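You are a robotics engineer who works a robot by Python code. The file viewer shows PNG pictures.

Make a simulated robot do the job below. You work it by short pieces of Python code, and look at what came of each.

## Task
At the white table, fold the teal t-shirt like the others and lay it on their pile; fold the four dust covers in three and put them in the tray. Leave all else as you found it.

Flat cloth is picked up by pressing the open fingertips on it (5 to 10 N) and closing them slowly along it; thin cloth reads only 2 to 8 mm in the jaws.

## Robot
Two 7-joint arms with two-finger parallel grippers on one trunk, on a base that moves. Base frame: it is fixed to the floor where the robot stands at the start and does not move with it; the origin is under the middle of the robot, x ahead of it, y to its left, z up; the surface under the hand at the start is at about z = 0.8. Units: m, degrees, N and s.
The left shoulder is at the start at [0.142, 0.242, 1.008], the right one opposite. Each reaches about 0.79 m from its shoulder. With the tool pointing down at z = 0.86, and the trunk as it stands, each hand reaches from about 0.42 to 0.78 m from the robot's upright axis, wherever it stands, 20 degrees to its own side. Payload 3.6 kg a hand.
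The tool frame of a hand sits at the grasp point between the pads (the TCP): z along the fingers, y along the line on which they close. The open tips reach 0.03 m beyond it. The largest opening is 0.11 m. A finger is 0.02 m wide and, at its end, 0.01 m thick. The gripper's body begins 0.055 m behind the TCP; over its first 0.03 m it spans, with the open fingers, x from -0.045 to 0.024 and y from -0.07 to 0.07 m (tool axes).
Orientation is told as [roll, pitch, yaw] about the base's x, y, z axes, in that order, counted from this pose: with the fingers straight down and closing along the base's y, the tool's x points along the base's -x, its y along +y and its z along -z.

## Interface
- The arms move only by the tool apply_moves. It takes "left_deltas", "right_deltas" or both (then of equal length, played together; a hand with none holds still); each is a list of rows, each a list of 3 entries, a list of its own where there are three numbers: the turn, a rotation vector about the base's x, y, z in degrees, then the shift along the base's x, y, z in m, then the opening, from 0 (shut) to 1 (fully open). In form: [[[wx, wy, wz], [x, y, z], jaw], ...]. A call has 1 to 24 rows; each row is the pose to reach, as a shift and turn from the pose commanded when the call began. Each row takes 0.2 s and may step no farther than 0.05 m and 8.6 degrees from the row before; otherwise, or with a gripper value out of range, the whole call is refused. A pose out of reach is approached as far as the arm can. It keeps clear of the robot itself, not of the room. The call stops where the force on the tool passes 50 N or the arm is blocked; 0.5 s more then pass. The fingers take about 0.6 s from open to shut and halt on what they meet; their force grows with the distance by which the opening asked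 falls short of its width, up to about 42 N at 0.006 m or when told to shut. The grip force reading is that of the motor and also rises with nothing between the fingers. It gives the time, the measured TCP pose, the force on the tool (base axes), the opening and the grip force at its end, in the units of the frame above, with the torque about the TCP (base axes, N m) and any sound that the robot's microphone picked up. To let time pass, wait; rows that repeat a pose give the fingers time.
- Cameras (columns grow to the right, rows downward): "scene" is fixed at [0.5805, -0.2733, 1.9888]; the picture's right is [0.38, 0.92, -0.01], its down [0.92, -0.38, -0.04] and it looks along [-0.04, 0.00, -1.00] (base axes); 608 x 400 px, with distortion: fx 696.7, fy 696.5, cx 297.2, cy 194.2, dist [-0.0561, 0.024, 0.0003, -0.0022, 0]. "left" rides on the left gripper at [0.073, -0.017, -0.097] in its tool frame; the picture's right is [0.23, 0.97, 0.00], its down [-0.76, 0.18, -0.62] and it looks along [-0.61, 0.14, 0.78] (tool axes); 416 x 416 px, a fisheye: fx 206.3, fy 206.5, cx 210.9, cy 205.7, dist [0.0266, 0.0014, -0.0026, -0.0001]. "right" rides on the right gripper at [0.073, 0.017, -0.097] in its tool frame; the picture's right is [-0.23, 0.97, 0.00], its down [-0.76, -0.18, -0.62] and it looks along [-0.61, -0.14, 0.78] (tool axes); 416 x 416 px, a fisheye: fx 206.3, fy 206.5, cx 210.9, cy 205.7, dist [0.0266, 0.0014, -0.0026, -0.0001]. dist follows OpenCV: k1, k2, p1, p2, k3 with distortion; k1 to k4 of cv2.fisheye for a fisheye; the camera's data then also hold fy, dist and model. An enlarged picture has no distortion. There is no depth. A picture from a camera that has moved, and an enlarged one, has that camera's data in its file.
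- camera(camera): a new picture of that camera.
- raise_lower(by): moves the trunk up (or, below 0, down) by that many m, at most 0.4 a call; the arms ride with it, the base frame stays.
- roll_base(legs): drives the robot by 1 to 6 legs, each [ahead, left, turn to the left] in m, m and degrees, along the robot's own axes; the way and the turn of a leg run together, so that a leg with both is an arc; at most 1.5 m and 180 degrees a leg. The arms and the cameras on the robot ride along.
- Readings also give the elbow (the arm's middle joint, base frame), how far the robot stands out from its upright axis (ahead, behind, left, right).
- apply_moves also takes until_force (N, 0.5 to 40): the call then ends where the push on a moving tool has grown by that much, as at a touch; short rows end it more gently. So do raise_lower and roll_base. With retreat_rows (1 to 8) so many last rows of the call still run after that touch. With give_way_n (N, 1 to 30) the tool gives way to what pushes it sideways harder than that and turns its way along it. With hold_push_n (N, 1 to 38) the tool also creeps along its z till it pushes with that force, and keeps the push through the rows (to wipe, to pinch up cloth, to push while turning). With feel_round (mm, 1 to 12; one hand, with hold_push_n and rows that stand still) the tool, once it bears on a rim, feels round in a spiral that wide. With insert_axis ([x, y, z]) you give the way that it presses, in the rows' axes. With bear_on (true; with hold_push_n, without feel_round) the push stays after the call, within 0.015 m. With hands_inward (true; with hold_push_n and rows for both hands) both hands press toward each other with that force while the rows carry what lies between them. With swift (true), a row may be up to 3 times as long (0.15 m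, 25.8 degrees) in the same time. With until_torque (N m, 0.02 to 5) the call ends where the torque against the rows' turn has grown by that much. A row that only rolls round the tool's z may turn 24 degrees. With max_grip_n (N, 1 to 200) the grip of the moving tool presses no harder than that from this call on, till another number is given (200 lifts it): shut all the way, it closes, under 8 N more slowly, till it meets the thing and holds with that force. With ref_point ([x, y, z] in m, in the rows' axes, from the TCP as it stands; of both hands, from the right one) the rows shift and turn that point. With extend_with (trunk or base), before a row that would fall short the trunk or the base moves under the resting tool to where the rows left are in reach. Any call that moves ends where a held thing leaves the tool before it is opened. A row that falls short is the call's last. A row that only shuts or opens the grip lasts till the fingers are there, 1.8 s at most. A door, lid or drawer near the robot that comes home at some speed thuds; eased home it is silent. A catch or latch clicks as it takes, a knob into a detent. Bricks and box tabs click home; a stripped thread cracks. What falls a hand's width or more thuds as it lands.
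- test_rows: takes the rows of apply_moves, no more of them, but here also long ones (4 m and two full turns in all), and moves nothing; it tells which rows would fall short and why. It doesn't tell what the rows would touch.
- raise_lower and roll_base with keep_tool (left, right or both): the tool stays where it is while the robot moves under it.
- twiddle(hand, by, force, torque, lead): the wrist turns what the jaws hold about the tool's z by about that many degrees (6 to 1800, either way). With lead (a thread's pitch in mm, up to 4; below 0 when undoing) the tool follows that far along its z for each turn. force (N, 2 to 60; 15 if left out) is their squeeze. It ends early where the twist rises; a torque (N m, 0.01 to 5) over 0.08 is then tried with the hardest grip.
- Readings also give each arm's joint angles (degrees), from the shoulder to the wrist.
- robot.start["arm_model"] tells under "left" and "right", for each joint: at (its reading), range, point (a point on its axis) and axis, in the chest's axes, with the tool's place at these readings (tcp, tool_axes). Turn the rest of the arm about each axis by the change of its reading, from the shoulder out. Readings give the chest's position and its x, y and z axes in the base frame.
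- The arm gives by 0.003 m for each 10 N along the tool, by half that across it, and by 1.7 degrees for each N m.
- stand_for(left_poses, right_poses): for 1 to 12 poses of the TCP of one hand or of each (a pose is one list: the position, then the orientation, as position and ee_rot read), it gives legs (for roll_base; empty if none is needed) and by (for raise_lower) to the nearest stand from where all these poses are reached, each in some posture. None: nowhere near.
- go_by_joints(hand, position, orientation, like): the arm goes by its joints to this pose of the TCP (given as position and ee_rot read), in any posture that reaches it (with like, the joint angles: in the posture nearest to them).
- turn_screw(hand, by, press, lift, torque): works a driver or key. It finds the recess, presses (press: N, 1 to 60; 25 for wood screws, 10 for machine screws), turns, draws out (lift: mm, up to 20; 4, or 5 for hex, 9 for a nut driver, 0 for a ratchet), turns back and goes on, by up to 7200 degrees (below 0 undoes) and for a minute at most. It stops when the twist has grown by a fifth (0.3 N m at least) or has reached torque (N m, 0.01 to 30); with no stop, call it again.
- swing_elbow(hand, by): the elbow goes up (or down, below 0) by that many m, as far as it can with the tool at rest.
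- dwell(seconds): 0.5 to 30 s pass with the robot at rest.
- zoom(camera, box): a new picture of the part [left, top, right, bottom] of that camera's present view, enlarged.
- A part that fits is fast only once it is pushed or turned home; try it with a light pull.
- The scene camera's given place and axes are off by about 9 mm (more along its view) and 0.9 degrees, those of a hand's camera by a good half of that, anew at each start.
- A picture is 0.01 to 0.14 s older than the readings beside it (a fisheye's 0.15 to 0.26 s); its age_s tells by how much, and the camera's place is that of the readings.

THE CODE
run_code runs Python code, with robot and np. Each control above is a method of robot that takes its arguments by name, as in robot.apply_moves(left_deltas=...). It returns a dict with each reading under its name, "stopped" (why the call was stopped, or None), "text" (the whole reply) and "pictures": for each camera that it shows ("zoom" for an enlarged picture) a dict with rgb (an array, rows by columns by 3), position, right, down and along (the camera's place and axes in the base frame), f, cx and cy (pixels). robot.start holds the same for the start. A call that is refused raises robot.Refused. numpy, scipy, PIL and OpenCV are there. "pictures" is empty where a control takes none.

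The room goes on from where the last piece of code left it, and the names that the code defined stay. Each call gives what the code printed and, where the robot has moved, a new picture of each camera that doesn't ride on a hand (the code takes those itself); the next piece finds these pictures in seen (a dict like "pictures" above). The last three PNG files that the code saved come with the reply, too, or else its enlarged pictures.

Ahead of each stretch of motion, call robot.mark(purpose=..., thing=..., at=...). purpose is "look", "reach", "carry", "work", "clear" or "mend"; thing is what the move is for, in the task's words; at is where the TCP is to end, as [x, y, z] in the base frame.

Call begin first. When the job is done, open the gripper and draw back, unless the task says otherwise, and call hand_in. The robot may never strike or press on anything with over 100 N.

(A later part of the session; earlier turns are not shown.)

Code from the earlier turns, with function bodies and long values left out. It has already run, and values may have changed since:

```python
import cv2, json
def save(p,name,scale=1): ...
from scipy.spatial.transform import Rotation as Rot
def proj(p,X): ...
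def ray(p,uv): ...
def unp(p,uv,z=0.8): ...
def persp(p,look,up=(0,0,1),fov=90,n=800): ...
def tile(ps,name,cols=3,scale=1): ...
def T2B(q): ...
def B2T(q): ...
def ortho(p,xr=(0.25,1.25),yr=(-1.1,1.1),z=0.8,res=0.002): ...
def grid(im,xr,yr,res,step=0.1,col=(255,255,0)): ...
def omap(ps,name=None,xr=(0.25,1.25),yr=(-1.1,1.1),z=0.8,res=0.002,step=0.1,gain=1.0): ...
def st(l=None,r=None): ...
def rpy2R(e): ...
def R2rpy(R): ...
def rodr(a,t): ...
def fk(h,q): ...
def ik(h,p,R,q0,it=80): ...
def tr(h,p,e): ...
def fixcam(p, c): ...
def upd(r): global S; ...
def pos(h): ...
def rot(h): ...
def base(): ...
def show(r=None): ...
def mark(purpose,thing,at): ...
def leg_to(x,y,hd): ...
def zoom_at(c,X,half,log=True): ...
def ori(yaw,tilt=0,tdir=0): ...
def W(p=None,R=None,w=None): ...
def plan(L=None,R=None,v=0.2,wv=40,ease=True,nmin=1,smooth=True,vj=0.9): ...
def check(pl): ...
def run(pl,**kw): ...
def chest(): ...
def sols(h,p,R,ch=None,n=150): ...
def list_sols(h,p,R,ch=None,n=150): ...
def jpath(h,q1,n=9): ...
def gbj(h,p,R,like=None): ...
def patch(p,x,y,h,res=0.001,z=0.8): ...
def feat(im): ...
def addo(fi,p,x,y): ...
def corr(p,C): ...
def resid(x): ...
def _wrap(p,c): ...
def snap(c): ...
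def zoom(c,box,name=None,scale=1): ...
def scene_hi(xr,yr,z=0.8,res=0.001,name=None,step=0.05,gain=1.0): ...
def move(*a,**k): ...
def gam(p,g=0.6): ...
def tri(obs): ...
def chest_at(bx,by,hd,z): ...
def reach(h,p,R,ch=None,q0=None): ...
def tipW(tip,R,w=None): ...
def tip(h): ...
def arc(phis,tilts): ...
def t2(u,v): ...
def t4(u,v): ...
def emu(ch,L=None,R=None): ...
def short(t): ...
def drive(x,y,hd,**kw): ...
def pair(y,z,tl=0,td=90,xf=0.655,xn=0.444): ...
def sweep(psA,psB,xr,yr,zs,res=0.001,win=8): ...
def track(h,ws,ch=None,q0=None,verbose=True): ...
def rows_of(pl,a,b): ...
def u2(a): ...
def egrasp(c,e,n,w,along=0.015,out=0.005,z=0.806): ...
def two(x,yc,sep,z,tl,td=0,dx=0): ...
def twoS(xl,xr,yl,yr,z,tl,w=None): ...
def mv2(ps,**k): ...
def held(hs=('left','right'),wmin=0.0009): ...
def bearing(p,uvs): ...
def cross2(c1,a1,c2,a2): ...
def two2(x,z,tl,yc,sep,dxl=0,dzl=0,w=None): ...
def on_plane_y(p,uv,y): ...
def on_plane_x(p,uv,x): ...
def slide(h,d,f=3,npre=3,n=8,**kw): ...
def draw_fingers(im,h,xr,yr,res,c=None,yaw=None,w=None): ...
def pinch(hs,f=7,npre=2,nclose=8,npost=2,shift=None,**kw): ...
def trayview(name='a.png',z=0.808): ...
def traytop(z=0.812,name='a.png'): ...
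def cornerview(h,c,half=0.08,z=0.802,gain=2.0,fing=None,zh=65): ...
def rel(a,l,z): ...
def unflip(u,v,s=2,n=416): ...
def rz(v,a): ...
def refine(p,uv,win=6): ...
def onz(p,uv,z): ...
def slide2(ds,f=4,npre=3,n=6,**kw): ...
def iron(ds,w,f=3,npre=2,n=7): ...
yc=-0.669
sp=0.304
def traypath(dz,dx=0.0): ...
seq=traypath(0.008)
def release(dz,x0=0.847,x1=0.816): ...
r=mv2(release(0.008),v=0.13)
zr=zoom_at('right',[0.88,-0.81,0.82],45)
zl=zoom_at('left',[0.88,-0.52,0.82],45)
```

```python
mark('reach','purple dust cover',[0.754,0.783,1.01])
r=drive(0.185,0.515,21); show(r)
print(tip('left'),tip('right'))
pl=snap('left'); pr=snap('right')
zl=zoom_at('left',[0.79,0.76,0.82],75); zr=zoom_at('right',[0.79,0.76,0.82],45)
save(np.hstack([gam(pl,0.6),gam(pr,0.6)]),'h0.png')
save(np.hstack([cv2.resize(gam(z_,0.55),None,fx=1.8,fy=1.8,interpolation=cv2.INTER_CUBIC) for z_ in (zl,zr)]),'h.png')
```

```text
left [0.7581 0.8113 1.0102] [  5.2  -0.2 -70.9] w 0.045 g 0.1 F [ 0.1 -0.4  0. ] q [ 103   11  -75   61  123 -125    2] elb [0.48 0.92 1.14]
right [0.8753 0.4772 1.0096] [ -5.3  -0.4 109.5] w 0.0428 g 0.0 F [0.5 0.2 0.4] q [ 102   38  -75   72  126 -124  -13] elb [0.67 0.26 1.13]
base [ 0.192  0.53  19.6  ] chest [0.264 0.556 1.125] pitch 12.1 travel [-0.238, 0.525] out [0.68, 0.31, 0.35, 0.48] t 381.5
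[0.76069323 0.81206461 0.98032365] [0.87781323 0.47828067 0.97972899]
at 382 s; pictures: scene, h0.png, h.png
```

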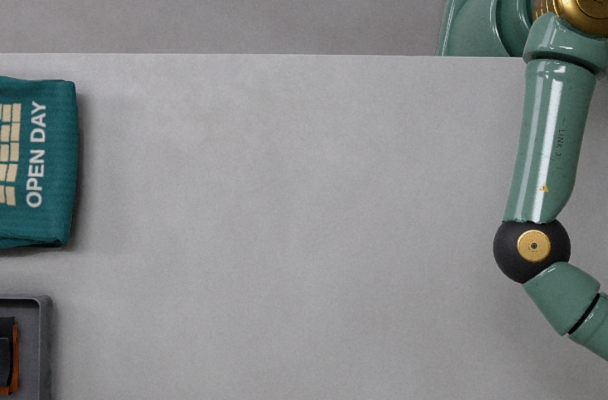

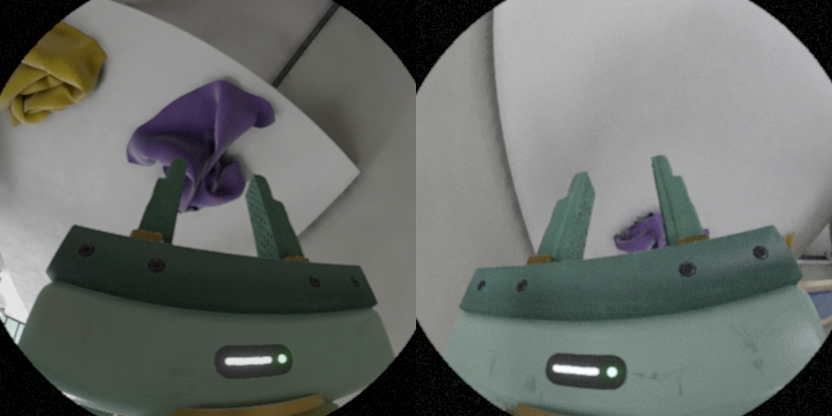

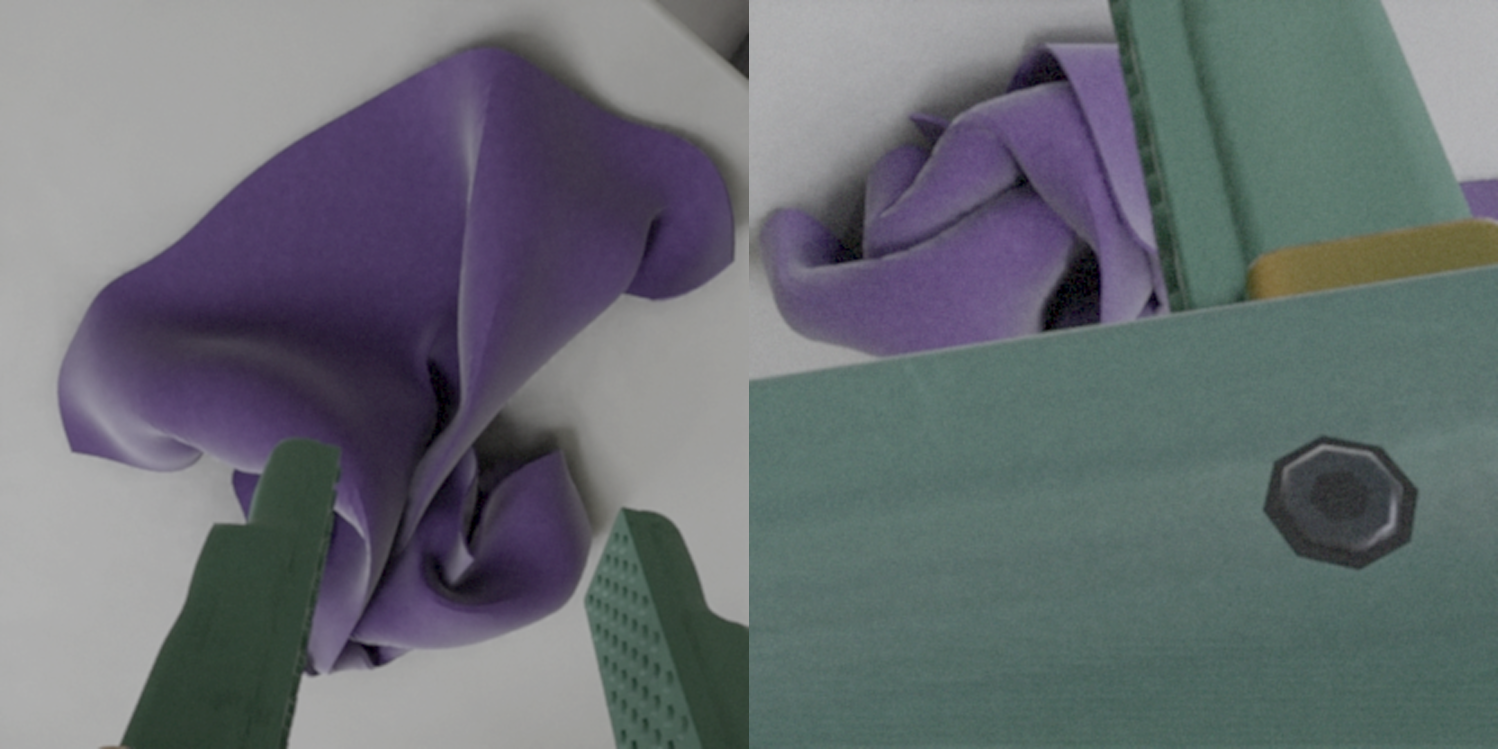

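```python
P1={'l':zl,'r':zr,'pl':pl,'pr':pr}
im=omap([pl,zl],'o.png',(0.62,0.94),(0.60,0.94),z=0.81,res=0.0004,step=0.02,gain=1.8)
zy=zoom_at('left',[0.50,0.78,0.82],60); P1['y']=zy
save(cv2.resize(gam(zy,0.7),None,fx=1.8,fy=1.8,interpolation=cv2.INTER_CUBIC),'y.png')
```

```text
at 382 s; pictures: o.png, y.png
```

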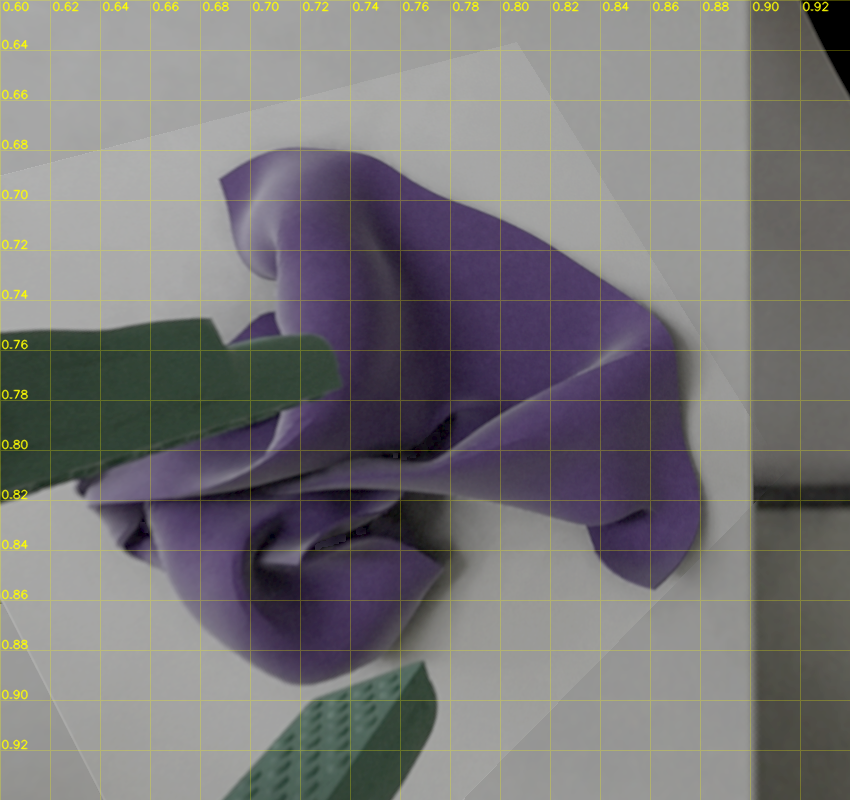

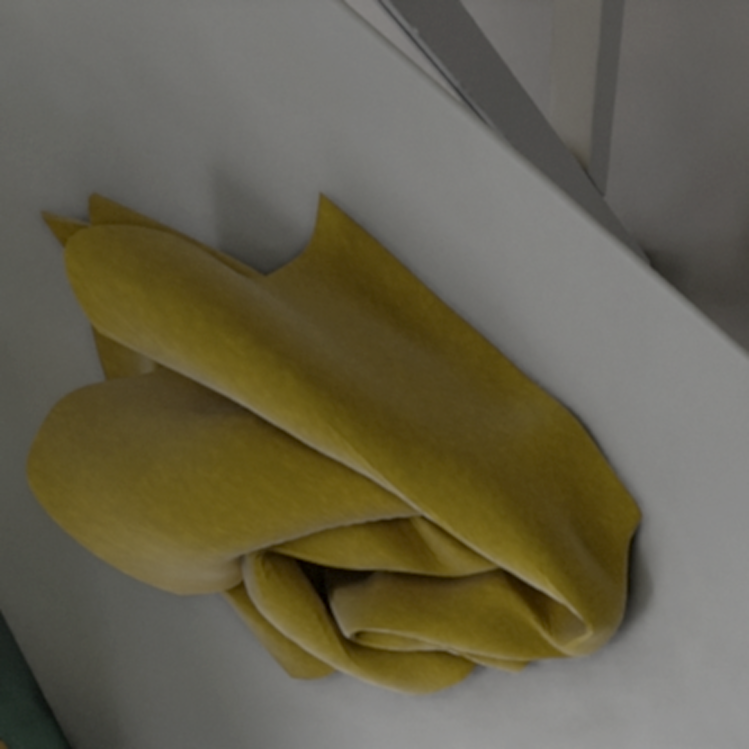

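```python
mark('reach','purple dust cover',[0.70,0.70,0.90])
Lw=[tipW([0.755,0.87,0.98],ori(-90,5,20),0.04),tipW([0.75,0.90,0.97],ori(-115,5,20),0.04)]
Rw=[tipW([0.77,0.60,0.93],ori(108,2,20),0.04),tipW([0.70,0.695,0.875],ori(105),0.038)]
r=move(Lw,Rw,v=0.2)
a,b=cornerview('right',(0.705,0.71),gain=1.8)
zr=zoom_at('right',[0.705,0.71,0.81],55); zl=zoom_at('left',[0.705,0.71,0.81],35)
save(a,'cv.png')
save(np.hstack([cv2.resize(gam(z_,0.55),None,fx=1.8,fy=1.8,interpolation=cv2.INTER_CUBIC) for z_ in (zr,zl)]),'h.png')
```

```text
at 384 s; pictures: scene, cv.png, h.png
```

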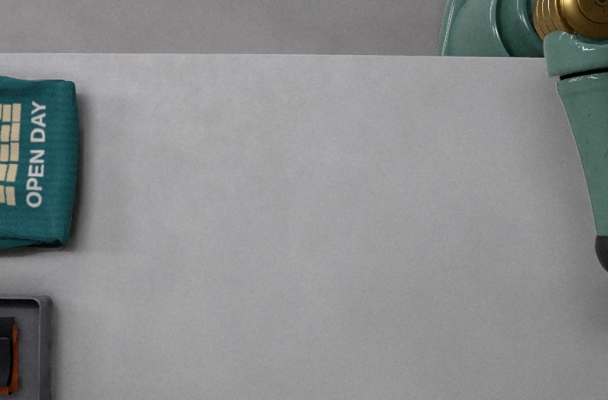

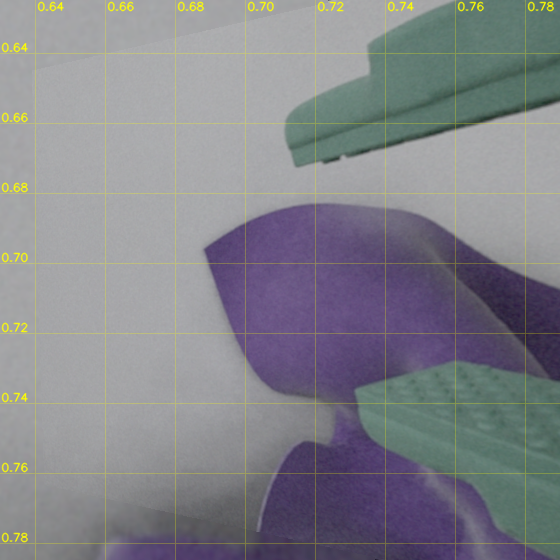

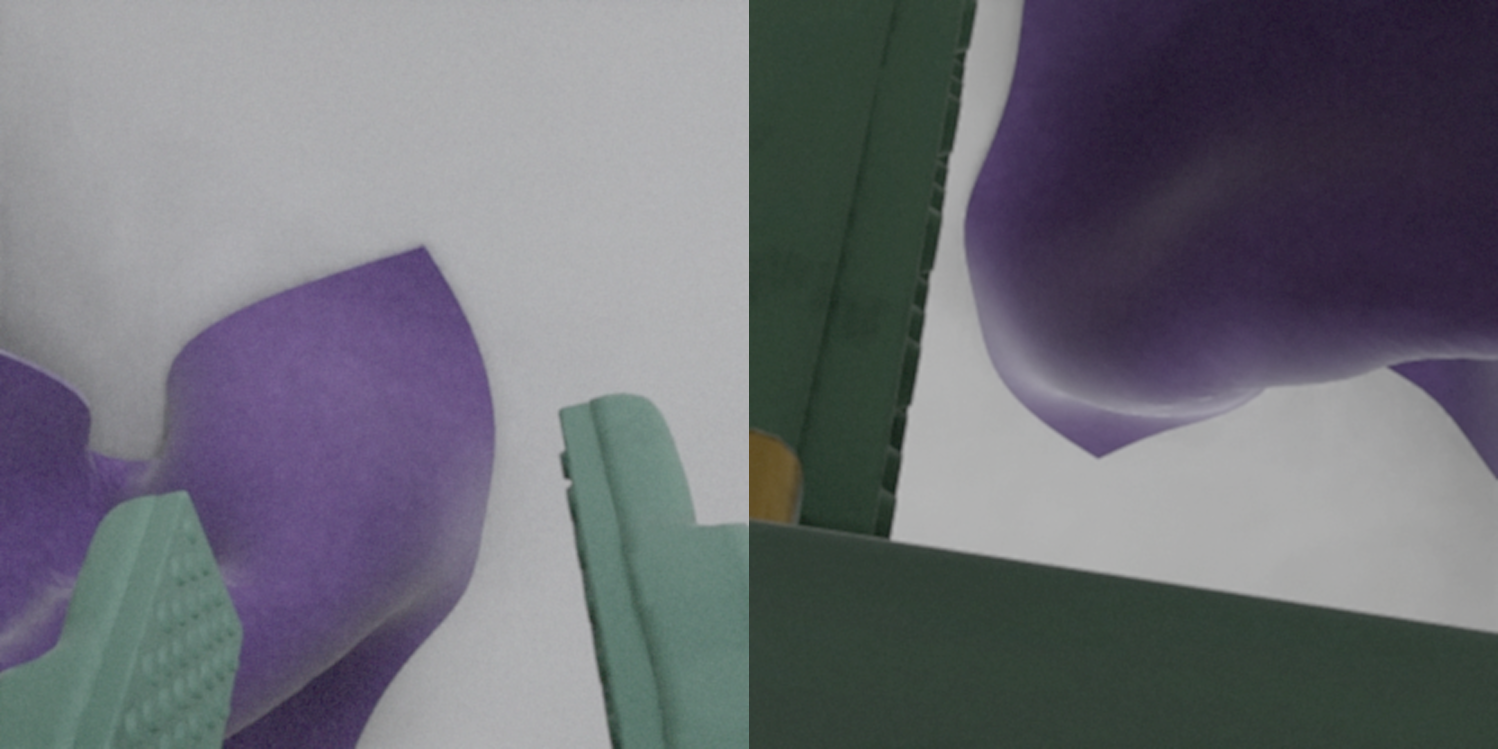

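```python
gr=np.array([0.7025,0.7095,0.807])
move(None,[tipW(gr+[0,-0.003,0.03],ori(100),0.039),tipW(gr,ori(100),0.039)],v=0.1)
mark('work','purple dust cover',gr+[0,0,0.025])
r=pinch(['right'],f=6,shift={'right':u2(10)*0.006}); show(r)
save(np.hstack([gam(zoom_at('right',tip('right'),80),0.55),gam(zoom_at('left',[0.79,0.78,0.81],85),0.55)]),'h.png')
```

```text
left [0.7467 0.9    1.    ] [   3.8    3.5 -114.9] w 0.0391 g 0.0 F [ 0.  -0.3 -0.1] q [  97   19  -64   62  119 -132  -48] elb [0.46 0.96 1.11]
right [0.708  0.7102 0.8324] [ -0.4  -0.3 100.1] w 0.0028 g 15.6 F [-1.3 -0.7  6. ] q [  88    8  -88   73  109 -104   18] elb [0.65 0.43 1.05]
base [ 0.192  0.53  19.6  ] chest [0.264 0.556 1.125] pitch 12.1 travel [-0.238, 0.525] out [0.7, 0.31, 0.4, 0.32] t 389.6
at 390 s; pictures: scene, h.png
```

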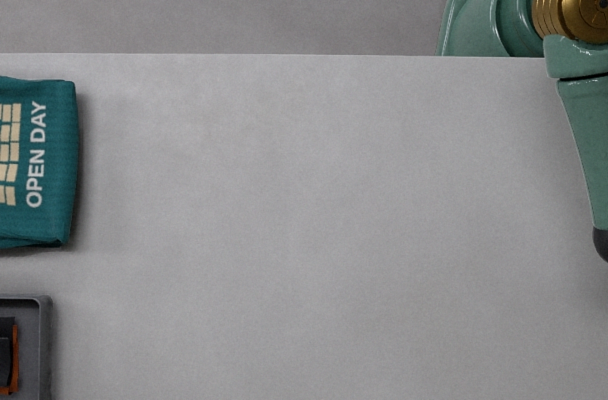

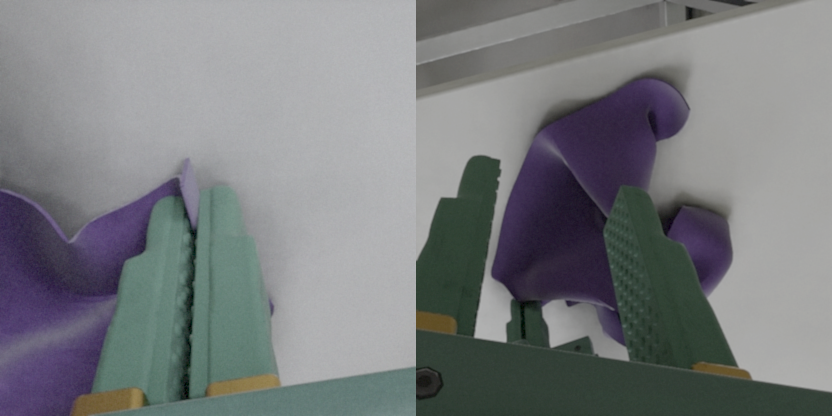

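```python
im=omap([P1['pl'],P1['y']],'y.png',(0.36,0.70),(0.60,0.94),z=0.81,res=0.0005,step=0.02,gain=1.8)
mark('work','purple dust cover',[0.672,0.62,0.845])
r=move([tipW([0.755,0.875,0.94],ori(-140,3,20),0.04),tipW([0.76,0.85,0.91],ori(-165,0,20),0.04)],[tipW([0.698,0.69,0.815],ori(100)),tipW([0.672,0.622,0.815],ori(105))],v=0.1); held(['right'])
a,b=cornerview('left',(0.75,0.79),half=0.12,gain=1.8,zh=100)
tile([a,b],'cv.png',2,1.3)
```

```text
at 392 s; pictures: scene, y.png, cv.png
```

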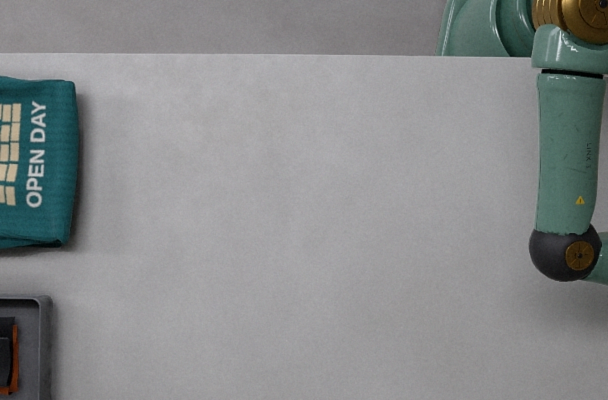

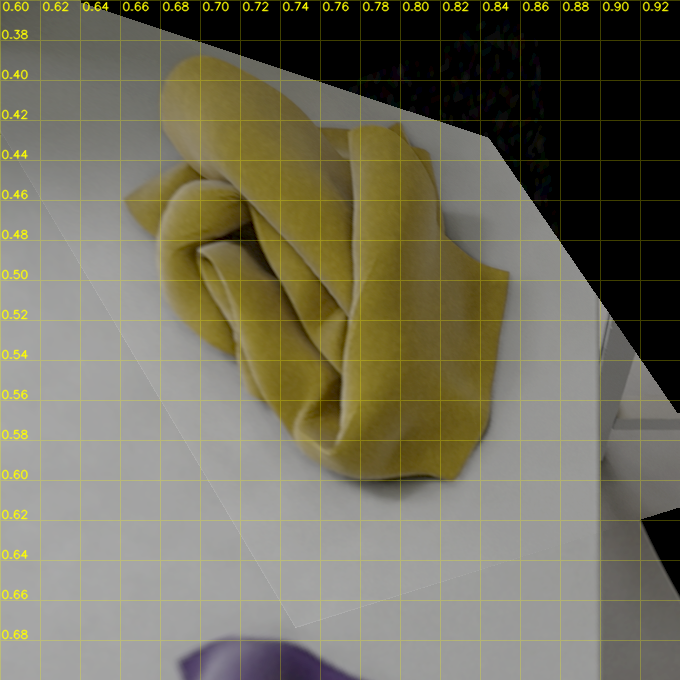

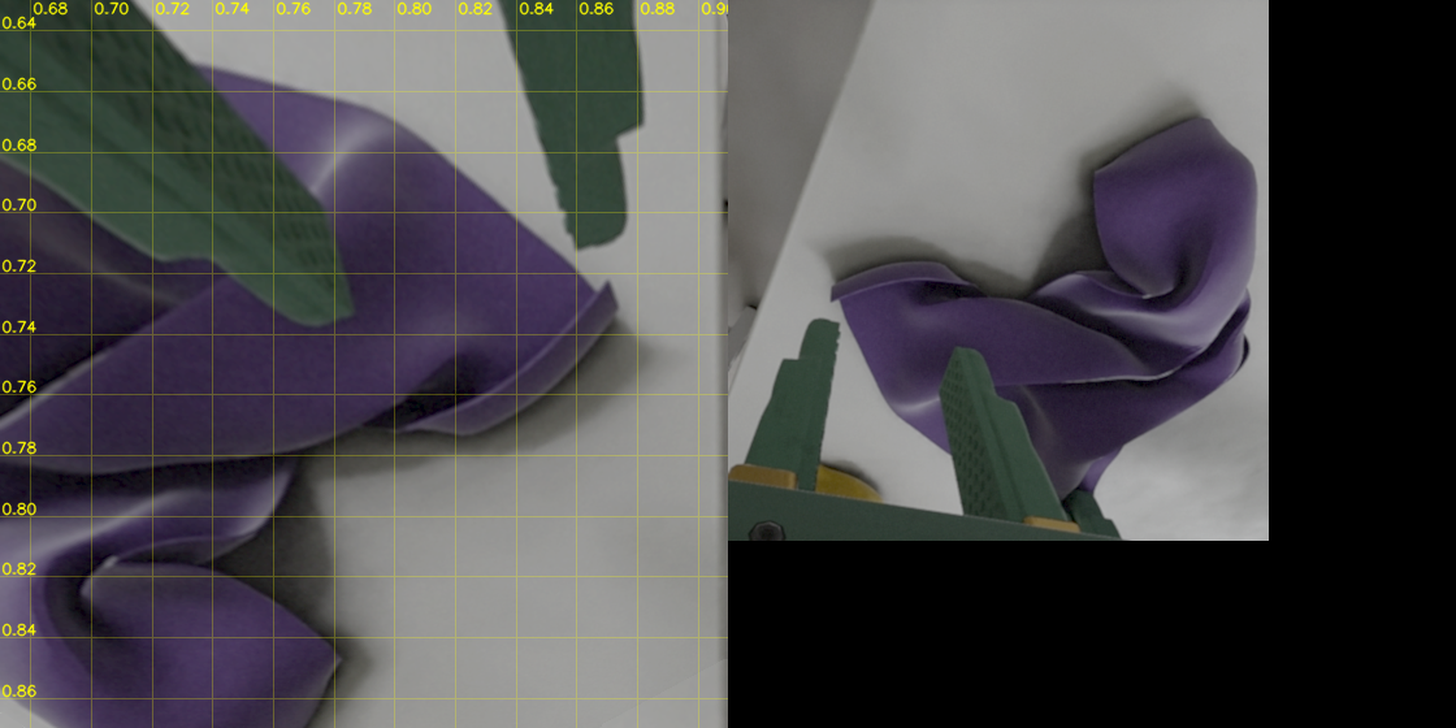

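```python
zA=zoom_at('left',[0.745,0.84,0.815],45); pl=snap('left'); pr=snap('right')
save(cv2.resize(gam(zA,0.5),None,fx=2.2,fy=2.2,interpolation=cv2.INTER_CUBIC),'z.png')
save(np.hstack([gam(pl,0.6),gam(pr,0.6)]),'h0.png'); print(B2T(pl['position']))
```

```text
[0.82433419 0.89011446 1.03595395]
at 392 s; pictures: z.png, h0.png
```

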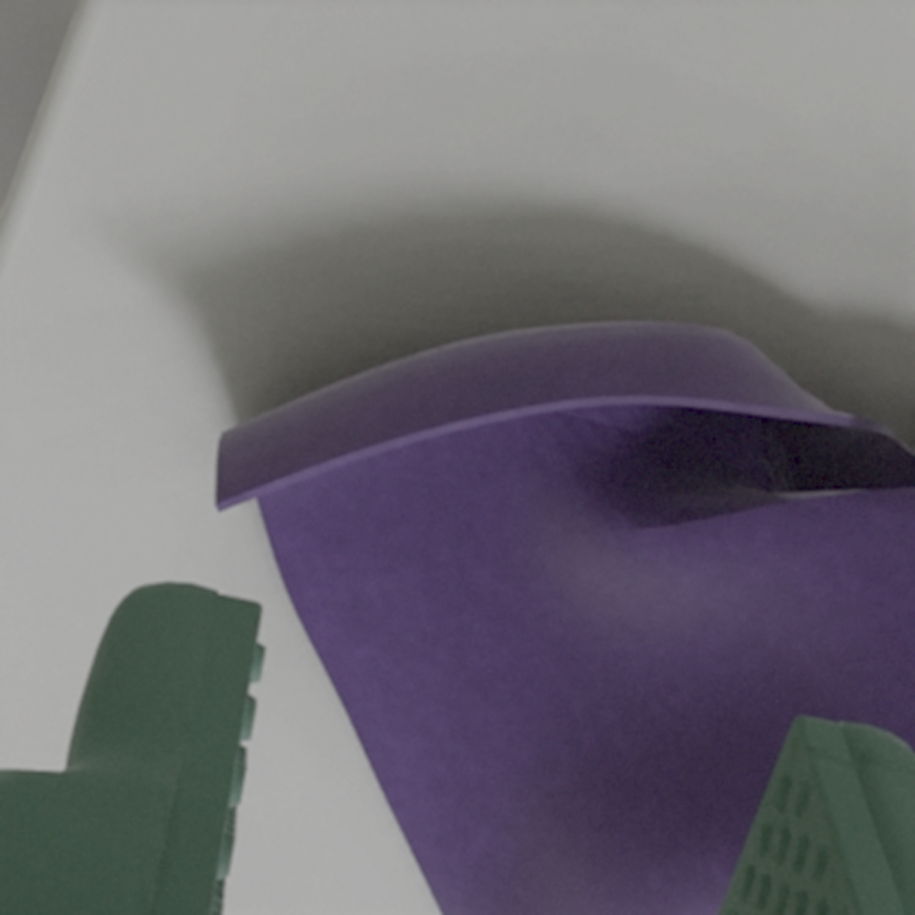

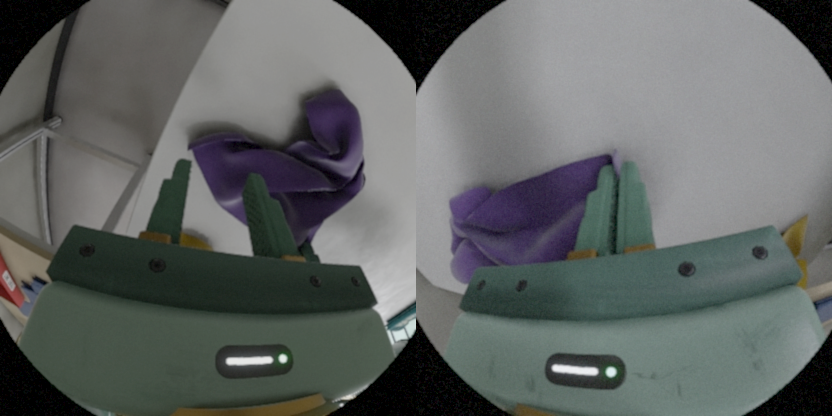

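```python
print(onz(zA,(217/2.2,510/2.2),0.83),onz(zA,(217/2.2,510/2.2),0.845))
mark('reach','purple dust cover',[0.742,0.862,0.90])
r=move([tipW([0.742,0.862,0.875],ori(-57),0.04)],None,v=0.15,wv=42)
zB=zoom_at('left',[0.745,0.855,0.825],55)
save(cv2.resize(gam(zB,0.5),None,fx=2.2,fy=2.2,interpolation=cv2.INTER_CUBIC),'z.png')
```

```text
[0.7341 0.8724 0.83  ] [0.7407 0.8737 0.845 ]
at 396 s; pictures: scene, z.png
```

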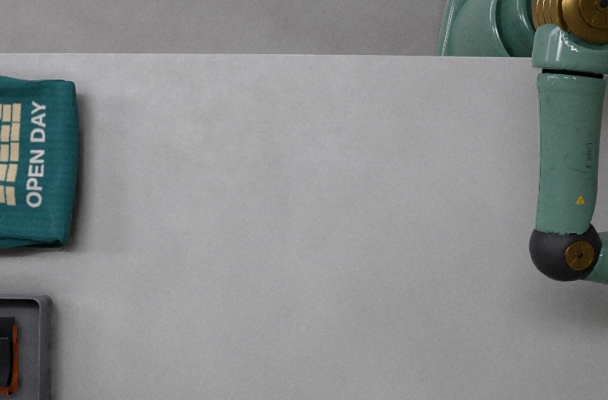

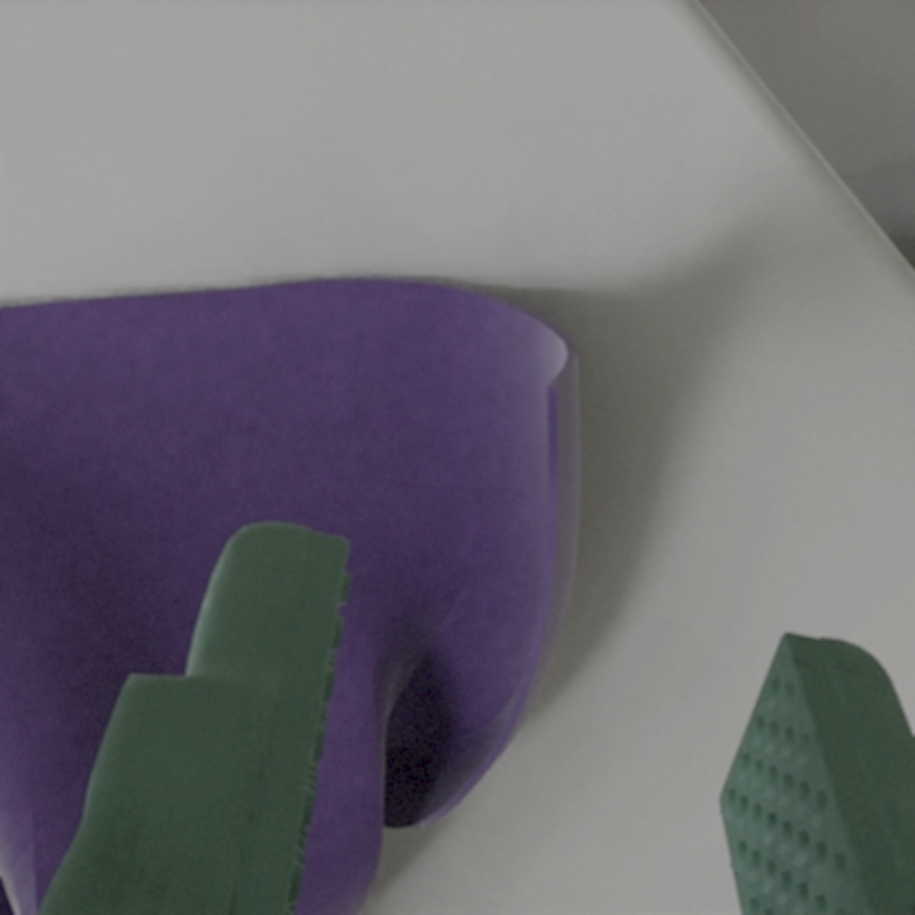

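```python
print('tip',tri([(zA,(217/2.2,510/2.2)),(zB,(551/2.2,388/2.2))]))
for ua in [(300,472),(400,438),(500,414)]:
    best=min([(tri([(zA,(ua[0]/2.2,ua[1]/2.2)),(zB,(ub[0]/2.2,ub[1]/2.2))]),ub) for ub in [(554,430),(555,460),(555,490),(555,520),(553,550),(550,580),(546,610),(540,640),(532,670)]],key=lambda t:t[0][1][0]); print(ua,best)
print(B2T(zB['position']))
```

```text
tip (array([0.7351, 0.8714, 0.833 ]), [0.0013, 0.0013])
(300, 472) ((array([0.741 , 0.8653, 0.8258]), [0.0001, 0.0001]), (554, 430))
(400, 438) ((array([0.7499, 0.8572, 0.8249]), [0.0001, 0.0001]), (555, 520))
(500, 414) ((array([0.758 , 0.8484, 0.8258]), [0.0001, 0.0001]), (546, 610))
[0.6844116  0.91007212 1.00071934]
at 396 s; pictures: none, as the robot has not moved
```

```python
gl=np.array([0.7455,0.8615,0.811])
move([tipW(gl+[0,0,0.035],ori(-50),0.032),tipW(gl,ori(-49),0.03)],None,v=0.1)
mark('work','purple dust cover',gl+[0,0,0.03])
r=move([W(w=0.0)],None,nmin=3,vj=0.4); show(r)
save(np.hstack([gam(zoom_at('left',tip('left'),80),0.55),gam(snap('right'),0.55)]),'h.png')
```

```text
left [0.7453 0.862  0.841 ] [ -0.1  -0.2 -49.5] w 0.0019 g 42.2 F [ 0.1 -0.3 -0.3] q [  85   14  -73   57  105 -111    7] elb [0.47 0.94 1.04]
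right [0.6726 0.6216 0.8423] [  0.3   0.2 105.1] w 0.0028 g 15.6 F [0.1 0.  0. ] q [  89   25  -90  100  111 -105   23] elb [0.67 0.33 1.06]
base [ 0.193  0.53  19.6  ] chest [0.264 0.556 1.125] pitch 12.1 travel [-0.238, 0.525] out [0.69, 0.31, 0.37, 0.4] t 403.9
at 404 s; pictures: scene, h.png
```

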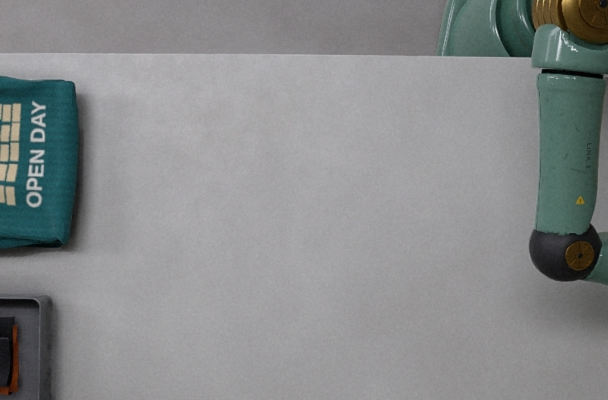

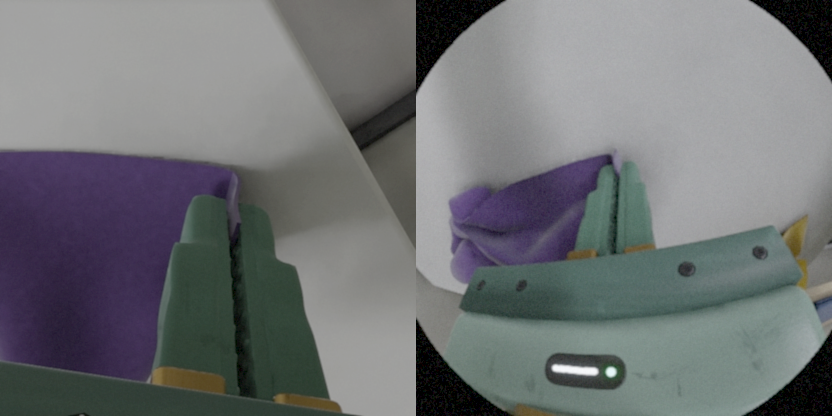

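```python
hd=base()[2]
def relpair(a,l,z,sep,yl,yr,tl): return (tipW(rel(a,l+sep/2,z),ori(yl+hd,tl,hd)),tipW(rel(a,l-sep/2,z),ori(yr+hd,tl,hd)))
seq=[(tipW([0.745,0.865,0.90],ori(-35)),tipW([0.70,0.615,0.90],ori(106))),relpair(0.625,0.0,1.05,0.27,-25,90,8),relpair(0.66,0.0,1.18,0.28,0,90,22)]
mv2(seq,dry=True)
def twoY(x,z,tl,yc,sep,yl=-90,yr=90,w=None,dxl=0):
    td=0 if tl>=0 else 180
    return tipW([x+dxl,yc+sep/2,z],ori(yl,abs(tl),td),w),tipW([x,yc-sep/2,z],ori(yr,abs(tl),td),w)
for bx in (0.15,):
    ch=chest_at(bx,0.10,0,1.125)
    lay=[twoY(x,z,tl,0.10,0.29,0) for x,z,tl in [(0.85,1.15,30),(0.83,1.11,28),(0.74,1.02,20),(0.63,0.91,10),(0.55,0.84,5),(0.535,0.81,3)]]
    print(short(emu(ch,[p[0] for p in lay],[p[1] for p in lay])))
    track('left',[p[0] for p in lay],ch); track('right',[p[1] for p in lay],ch)
```

```text
12 rows: every row is in reach
ok
([118, 17, -72, 60, 110, -115, 78], 0.0)
([114, 22, -74, 71, 111, -115, 84], 0.0)
([109, 33, -79, 97, 118, -116, 101], 0.0)
([99, 40, -86, 118, 116, -111, 114], 0.0)
([91, 43, -91, 130, 107, -108, 122], 0.0)
([86, 43, -93, 130, 103, -106, 122], 0.0)
([117, 17, -71, 60, 109, -117, -11], 0.0)
([113, 22, -72, 71, 110, -117, -5], 0.0)
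([107, 33, -78, 97, 118, -118, 12], 0.0)
([98, 40, -84, 118, 116, -113, 24], 0.0)
([89, 43, -89, 130, 108, -109, 33], 0.0)
([85, 43, -91, 130, 103, -107, 32], 0.0)
at 404 s; pictures: scene
```

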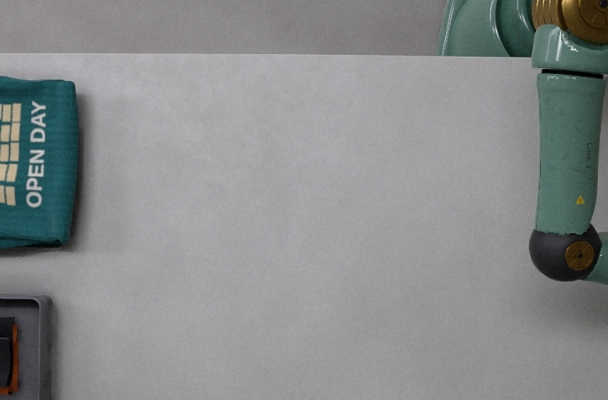

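```python
mark('carry','purple dust cover',[0.80,0.0,1.21])
r=mv2(seq,v=0.22); held()
r=drive(0.15,0.0,0); held(); show(r)
pl=snap('left'); pr=snap('right')
save(np.hstack([gam(pl,0.6),gam(pr,0.6)]),'h0.png')
c=(tip('left')+tip('right'))/2
save(gam(zoom_at('scene',c-[0,0,0.05],105),0.6),'zs.png')
```

```text
left [0.7955 0.1525 1.2074] [  0.2 -21.6   0.1] w 0.0019 g 42.0 F [-0.  -0.4  0.1] q [ 127   15  -81   55  130 -124   83] elb [0.52 0.31 1.25]
right [ 0.7963 -0.1264  1.2076] [-22.1  -0.3  90.2] w 0.0025 g 15.5 F [ 0.2 -0.1 -0.4] q [ 124   16  -76   56  127 -127   -6] elb [ 0.52 -0.28  1.24]
base [0.146 0.015 0.   ] chest [0.223 0.014 1.125] pitch 12.1 travel [-0.238, 0.525] out [0.68, 0.29, 0.37, 0.37] t 410.7
at 412 s; pictures: scene, h0.png, zs.png
```

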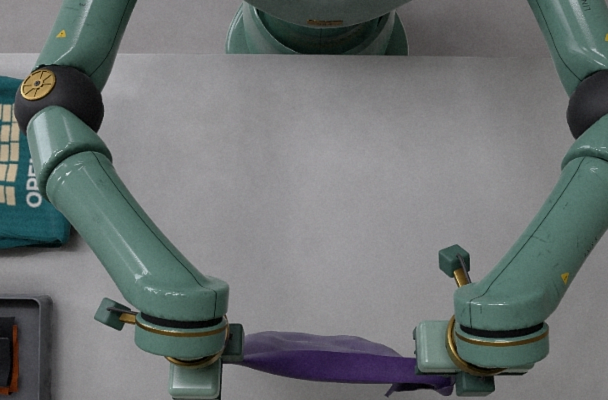

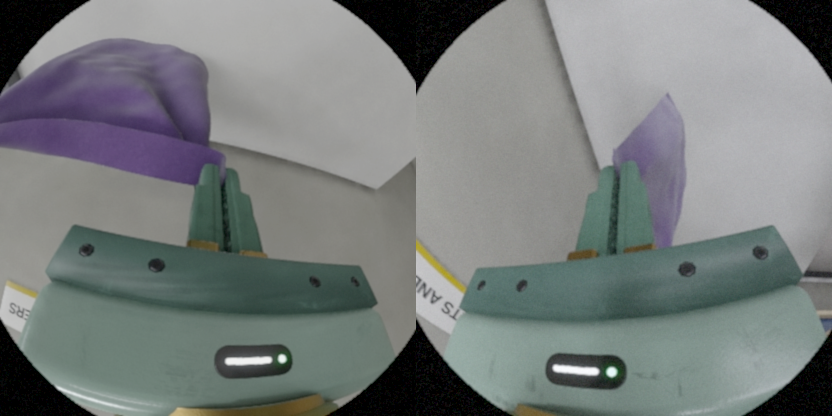

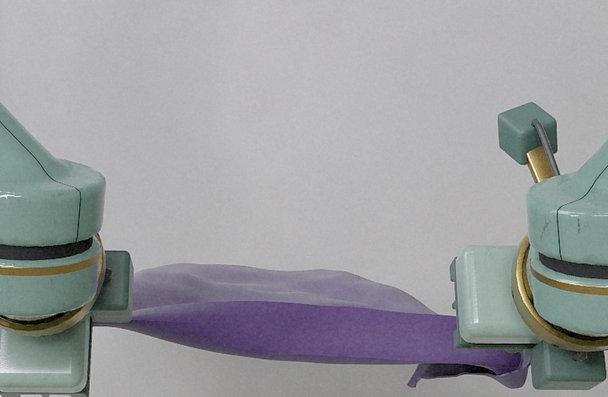

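```python
def oriH(phi,tau,yaw=0):
    R=Rot.from_euler('y',phi,degrees=True).as_matrix()@ori(yaw,tau,-90); return R
yc=0.013
for x,phi,tau,yaw in [(0.78,0,45,50),(0.76,30,60,20),(0.76,45,70,10),(0.74,60,75,0),(0.78,0,60,60),(0.78,0,70,70),(0.80,-10,65,75)]:
    R=oriH(phi,tau,yaw); L=[tipW([x,yc+0.143,1.16],R)]; Rr=[tipW([x,yc-0.143,1.16],ori(90,18,0))]
    print(x,phi,tau,yaw,'z',np.round(R[:,2],2),'H',np.round(-R[:,0],2),short(emu(chest(),L,Rr)),track('left',L,verbose=False))
```

```text
0.78 0 45 50 z [ 0.   -0.71 -0.71] H [ 0.64  0.54 -0.54] ok [([115, 27, -73, 46, 163, -117, 120], 0.0)]
0.76 30 60 20 z [-0.25 -0.87 -0.43] H [ 0.67  0.17 -0.73] left 1 (row 1: joint 4, 5, 6 at its end ; short by 0.008 m and 12.0 degrees [([102, 12, -15, 28, 164, -163, 145], 0.006)]
0.76 45 70 10 z [-0.24 -0.94 -0.24] H [ 0.58  0.06 -0.81] ok [([94, 14, -11, 36, 164, -152, 144], 0.0)]
0.74 60 75 0 z [-0.22 -0.97 -0.13] H [ 0.5   0.   -0.87] left 1 (row 1: joint 5, 6 at its end ; short by 0.029 m and 41.0 degrees [([84, 18, -11, 53, 163, -137, 145], 0.0)]
0.78 0 60 60 z [ 0.   -0.87 -0.5 ] H [ 0.5   0.43 -0.75] ok [([105, 31, -60, 52, 162, -109, 126], 0.0)]
0.78 0 70 70 z [ 0.   -0.94 -0.34] H [ 0.34  0.32 -0.88] ok [([96, 31, -47, 54, 160, -107, 135], 0.0)]
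0.8 -10 65 75 z [ 0.07 -0.91 -0.42] H [ 0.41  0.41 -0.82] ok [([103, 32, -59, 51, 160, -101, 126], 0.0)]
at 415 s; pictures: scene
```

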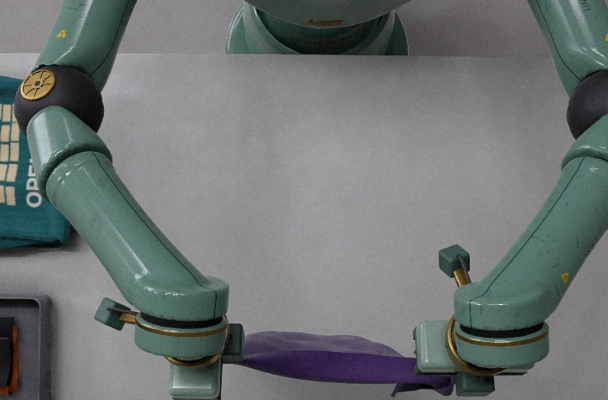

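```python
L=[tipW([0.815,yc+0.143,1.17],oriH(-15,35,40)),tipW([0.825,yc+0.145,1.16],oriH(-15,62,72))]
Rr=[tipW([0.815,yc-0.142,1.17],ori(90,24,0)),tipW([0.825,yc-0.145,1.16],ori(90,26,0))]
mark('work','purple dust cover',[0.82,yc+0.17,1.17])
r=move(L,Rr,v=0.15); held(); show(r)
pl=snap('left'); pr=snap('right')
save(np.hstack([gam(pl,0.6),gam(pr,0.6)]),'h0.png')
```

```text
left [0.822  0.1858 1.173 ] [-48.5  47.2  40.8] w 0.0019 g 42.2 F [ 0.2 -0.1  0. ] q [ 102   25  -46   42  148 -108  122] elb [0.53 0.37 1.14]
right [ 0.8118 -0.1313  1.1873] [-25.8   0.   90. ] w 0.0025 g 16.0 F [-0.  -0.2 -0.5] q [ 121   18  -75   60  119 -120   -8] elb [ 0.53 -0.29  1.23]
base [0.146 0.015 0.1  ] chest [0.223 0.015 1.125] pitch 12.0 travel [-0.238, 0.525] out [0.73, 0.29, 0.43, 0.38] t 417.8
at 418 s; pictures: scene, h0.png
```

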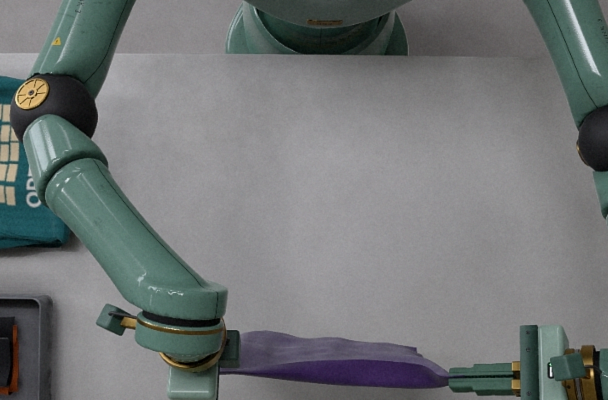

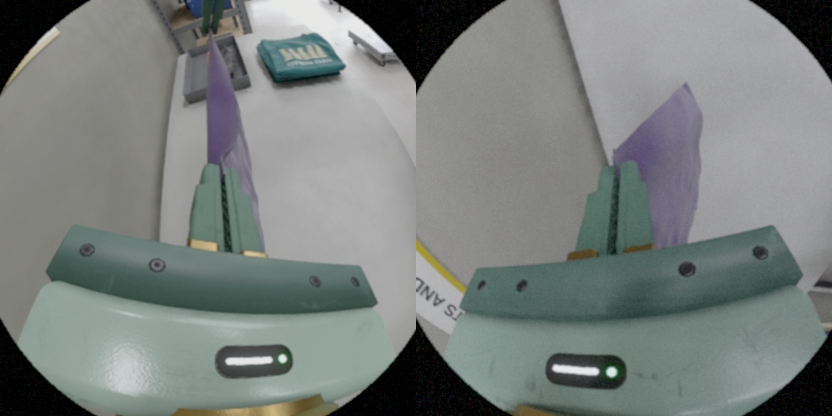

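```python
h_=0.146
pts=[(0.818,1.118,oriH(-15,60,68),25),(0.735,1.025,oriH(-8,55,48),20),(0.625,0.915,oriH(0,45,20),11),(0.54,0.845,oriH(0,37,5),5),(0.515,0.813,oriH(0,33,0),3)]
L=[tipW([x-0.008*(i/4),yc+h_,z+0.001*i/2],R) for i,(x,z,R,t) in enumerate(pts)]
Rr=[tipW([x,yc-h_,z-0.001*i],ori(90,t,0)) for i,(x,z,R,t) in enumerate(pts)]
mark('work','purple dust cover',[0.513,yc,0.84])
r=move(L,Rr,v=0.2); held(); show(r)
save(np.hstack([gam(zoom_at('left',tip('left'),110),0.55),gam(zoom_at('right',tip('right'),110),0.55)]),'h.png')
im=scene_hi((0.43,0.91),(-0.22,0.26),res=0.0006,name='s.png',gain=1.6)
```

```text
left [0.5061 0.1753 0.8409] [-32.8  -0.2  -0.1] w 0.0019 g 42.3 F [ 0.3 -0.7  0.1] q [ 37  58 -43 134 101 -85  82] elb [0.34 0.51 0.97]
right [ 0.5128 -0.1328  0.8387] [-3.3  0.1 89.8] w 0.0025 g 15.9 F [0.1 0.8 0.1] q [  89   43  -97  133  101 -103   34] elb [ 0.48 -0.42  1.06]
base [0.146 0.015 0.1  ] chest [0.223 0.015 1.126] pitch 12.0 travel [-0.238, 0.525] out [0.42, 0.29, 0.57, 0.5] t 422.1
at 422 s; pictures: scene, h.png, s.png
```

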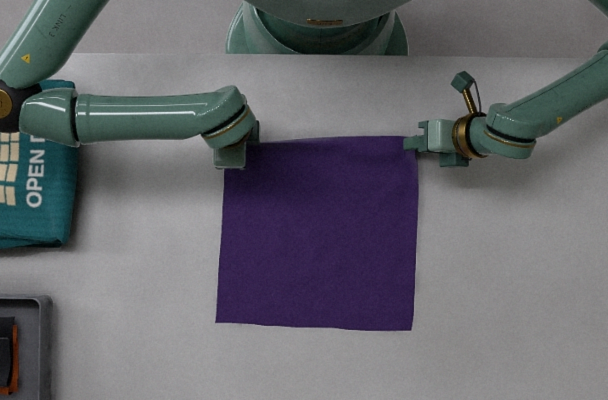

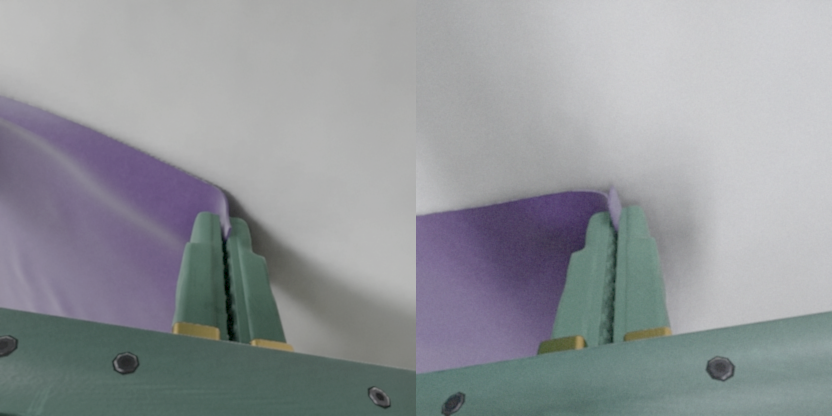

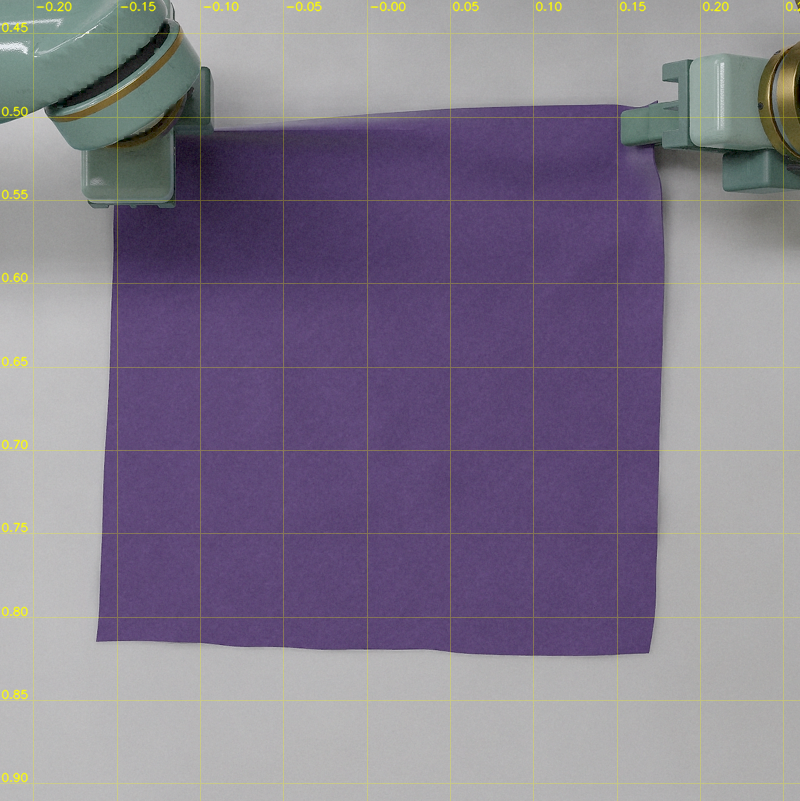

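```python
L=[tipW([0.507,yc+h_+0.002,0.813],oriH(0,30,0),0.016),tipW([0.507,yc+h_+0.035,0.812],oriH(0,24,0),0.016),tipW([0.53,yc+h_+0.035,0.86],oriH(0,12,-25),0.03),tipW([0.595,0.162,0.85],ori(-88.5),0.044)]
Rr=[tipW([0.514,yc-h_,0.807],ori(90,3,0),0.016),tipW([0.486,yc-h_,0.807],ori(90,0,0),0.016),tipW([0.51,yc-h_,0.86],ori(90),0.03),tipW([0.588,-0.138,0.85],ori(91.5),0.044)]
mark('reach','purple dust cover',[0.59,0.012,0.88])
r=move(L,Rr,v=0.16,wv=42)
a,b=cornerview('left',(0.57,0.16),half=0.1,gain=1.8); c,d=cornerview('right',(0.57,-0.14),half=0.1,gain=1.8)
tile([c,a],'cv.png',2,1.0)
im=scene_hi((0.43,0.87),(-0.22,0.26),res=0.0006,name='s.png',gain=1.6,step=0.02)
```

```text
at 426 s; pictures: scene, cv.png, s.png
```

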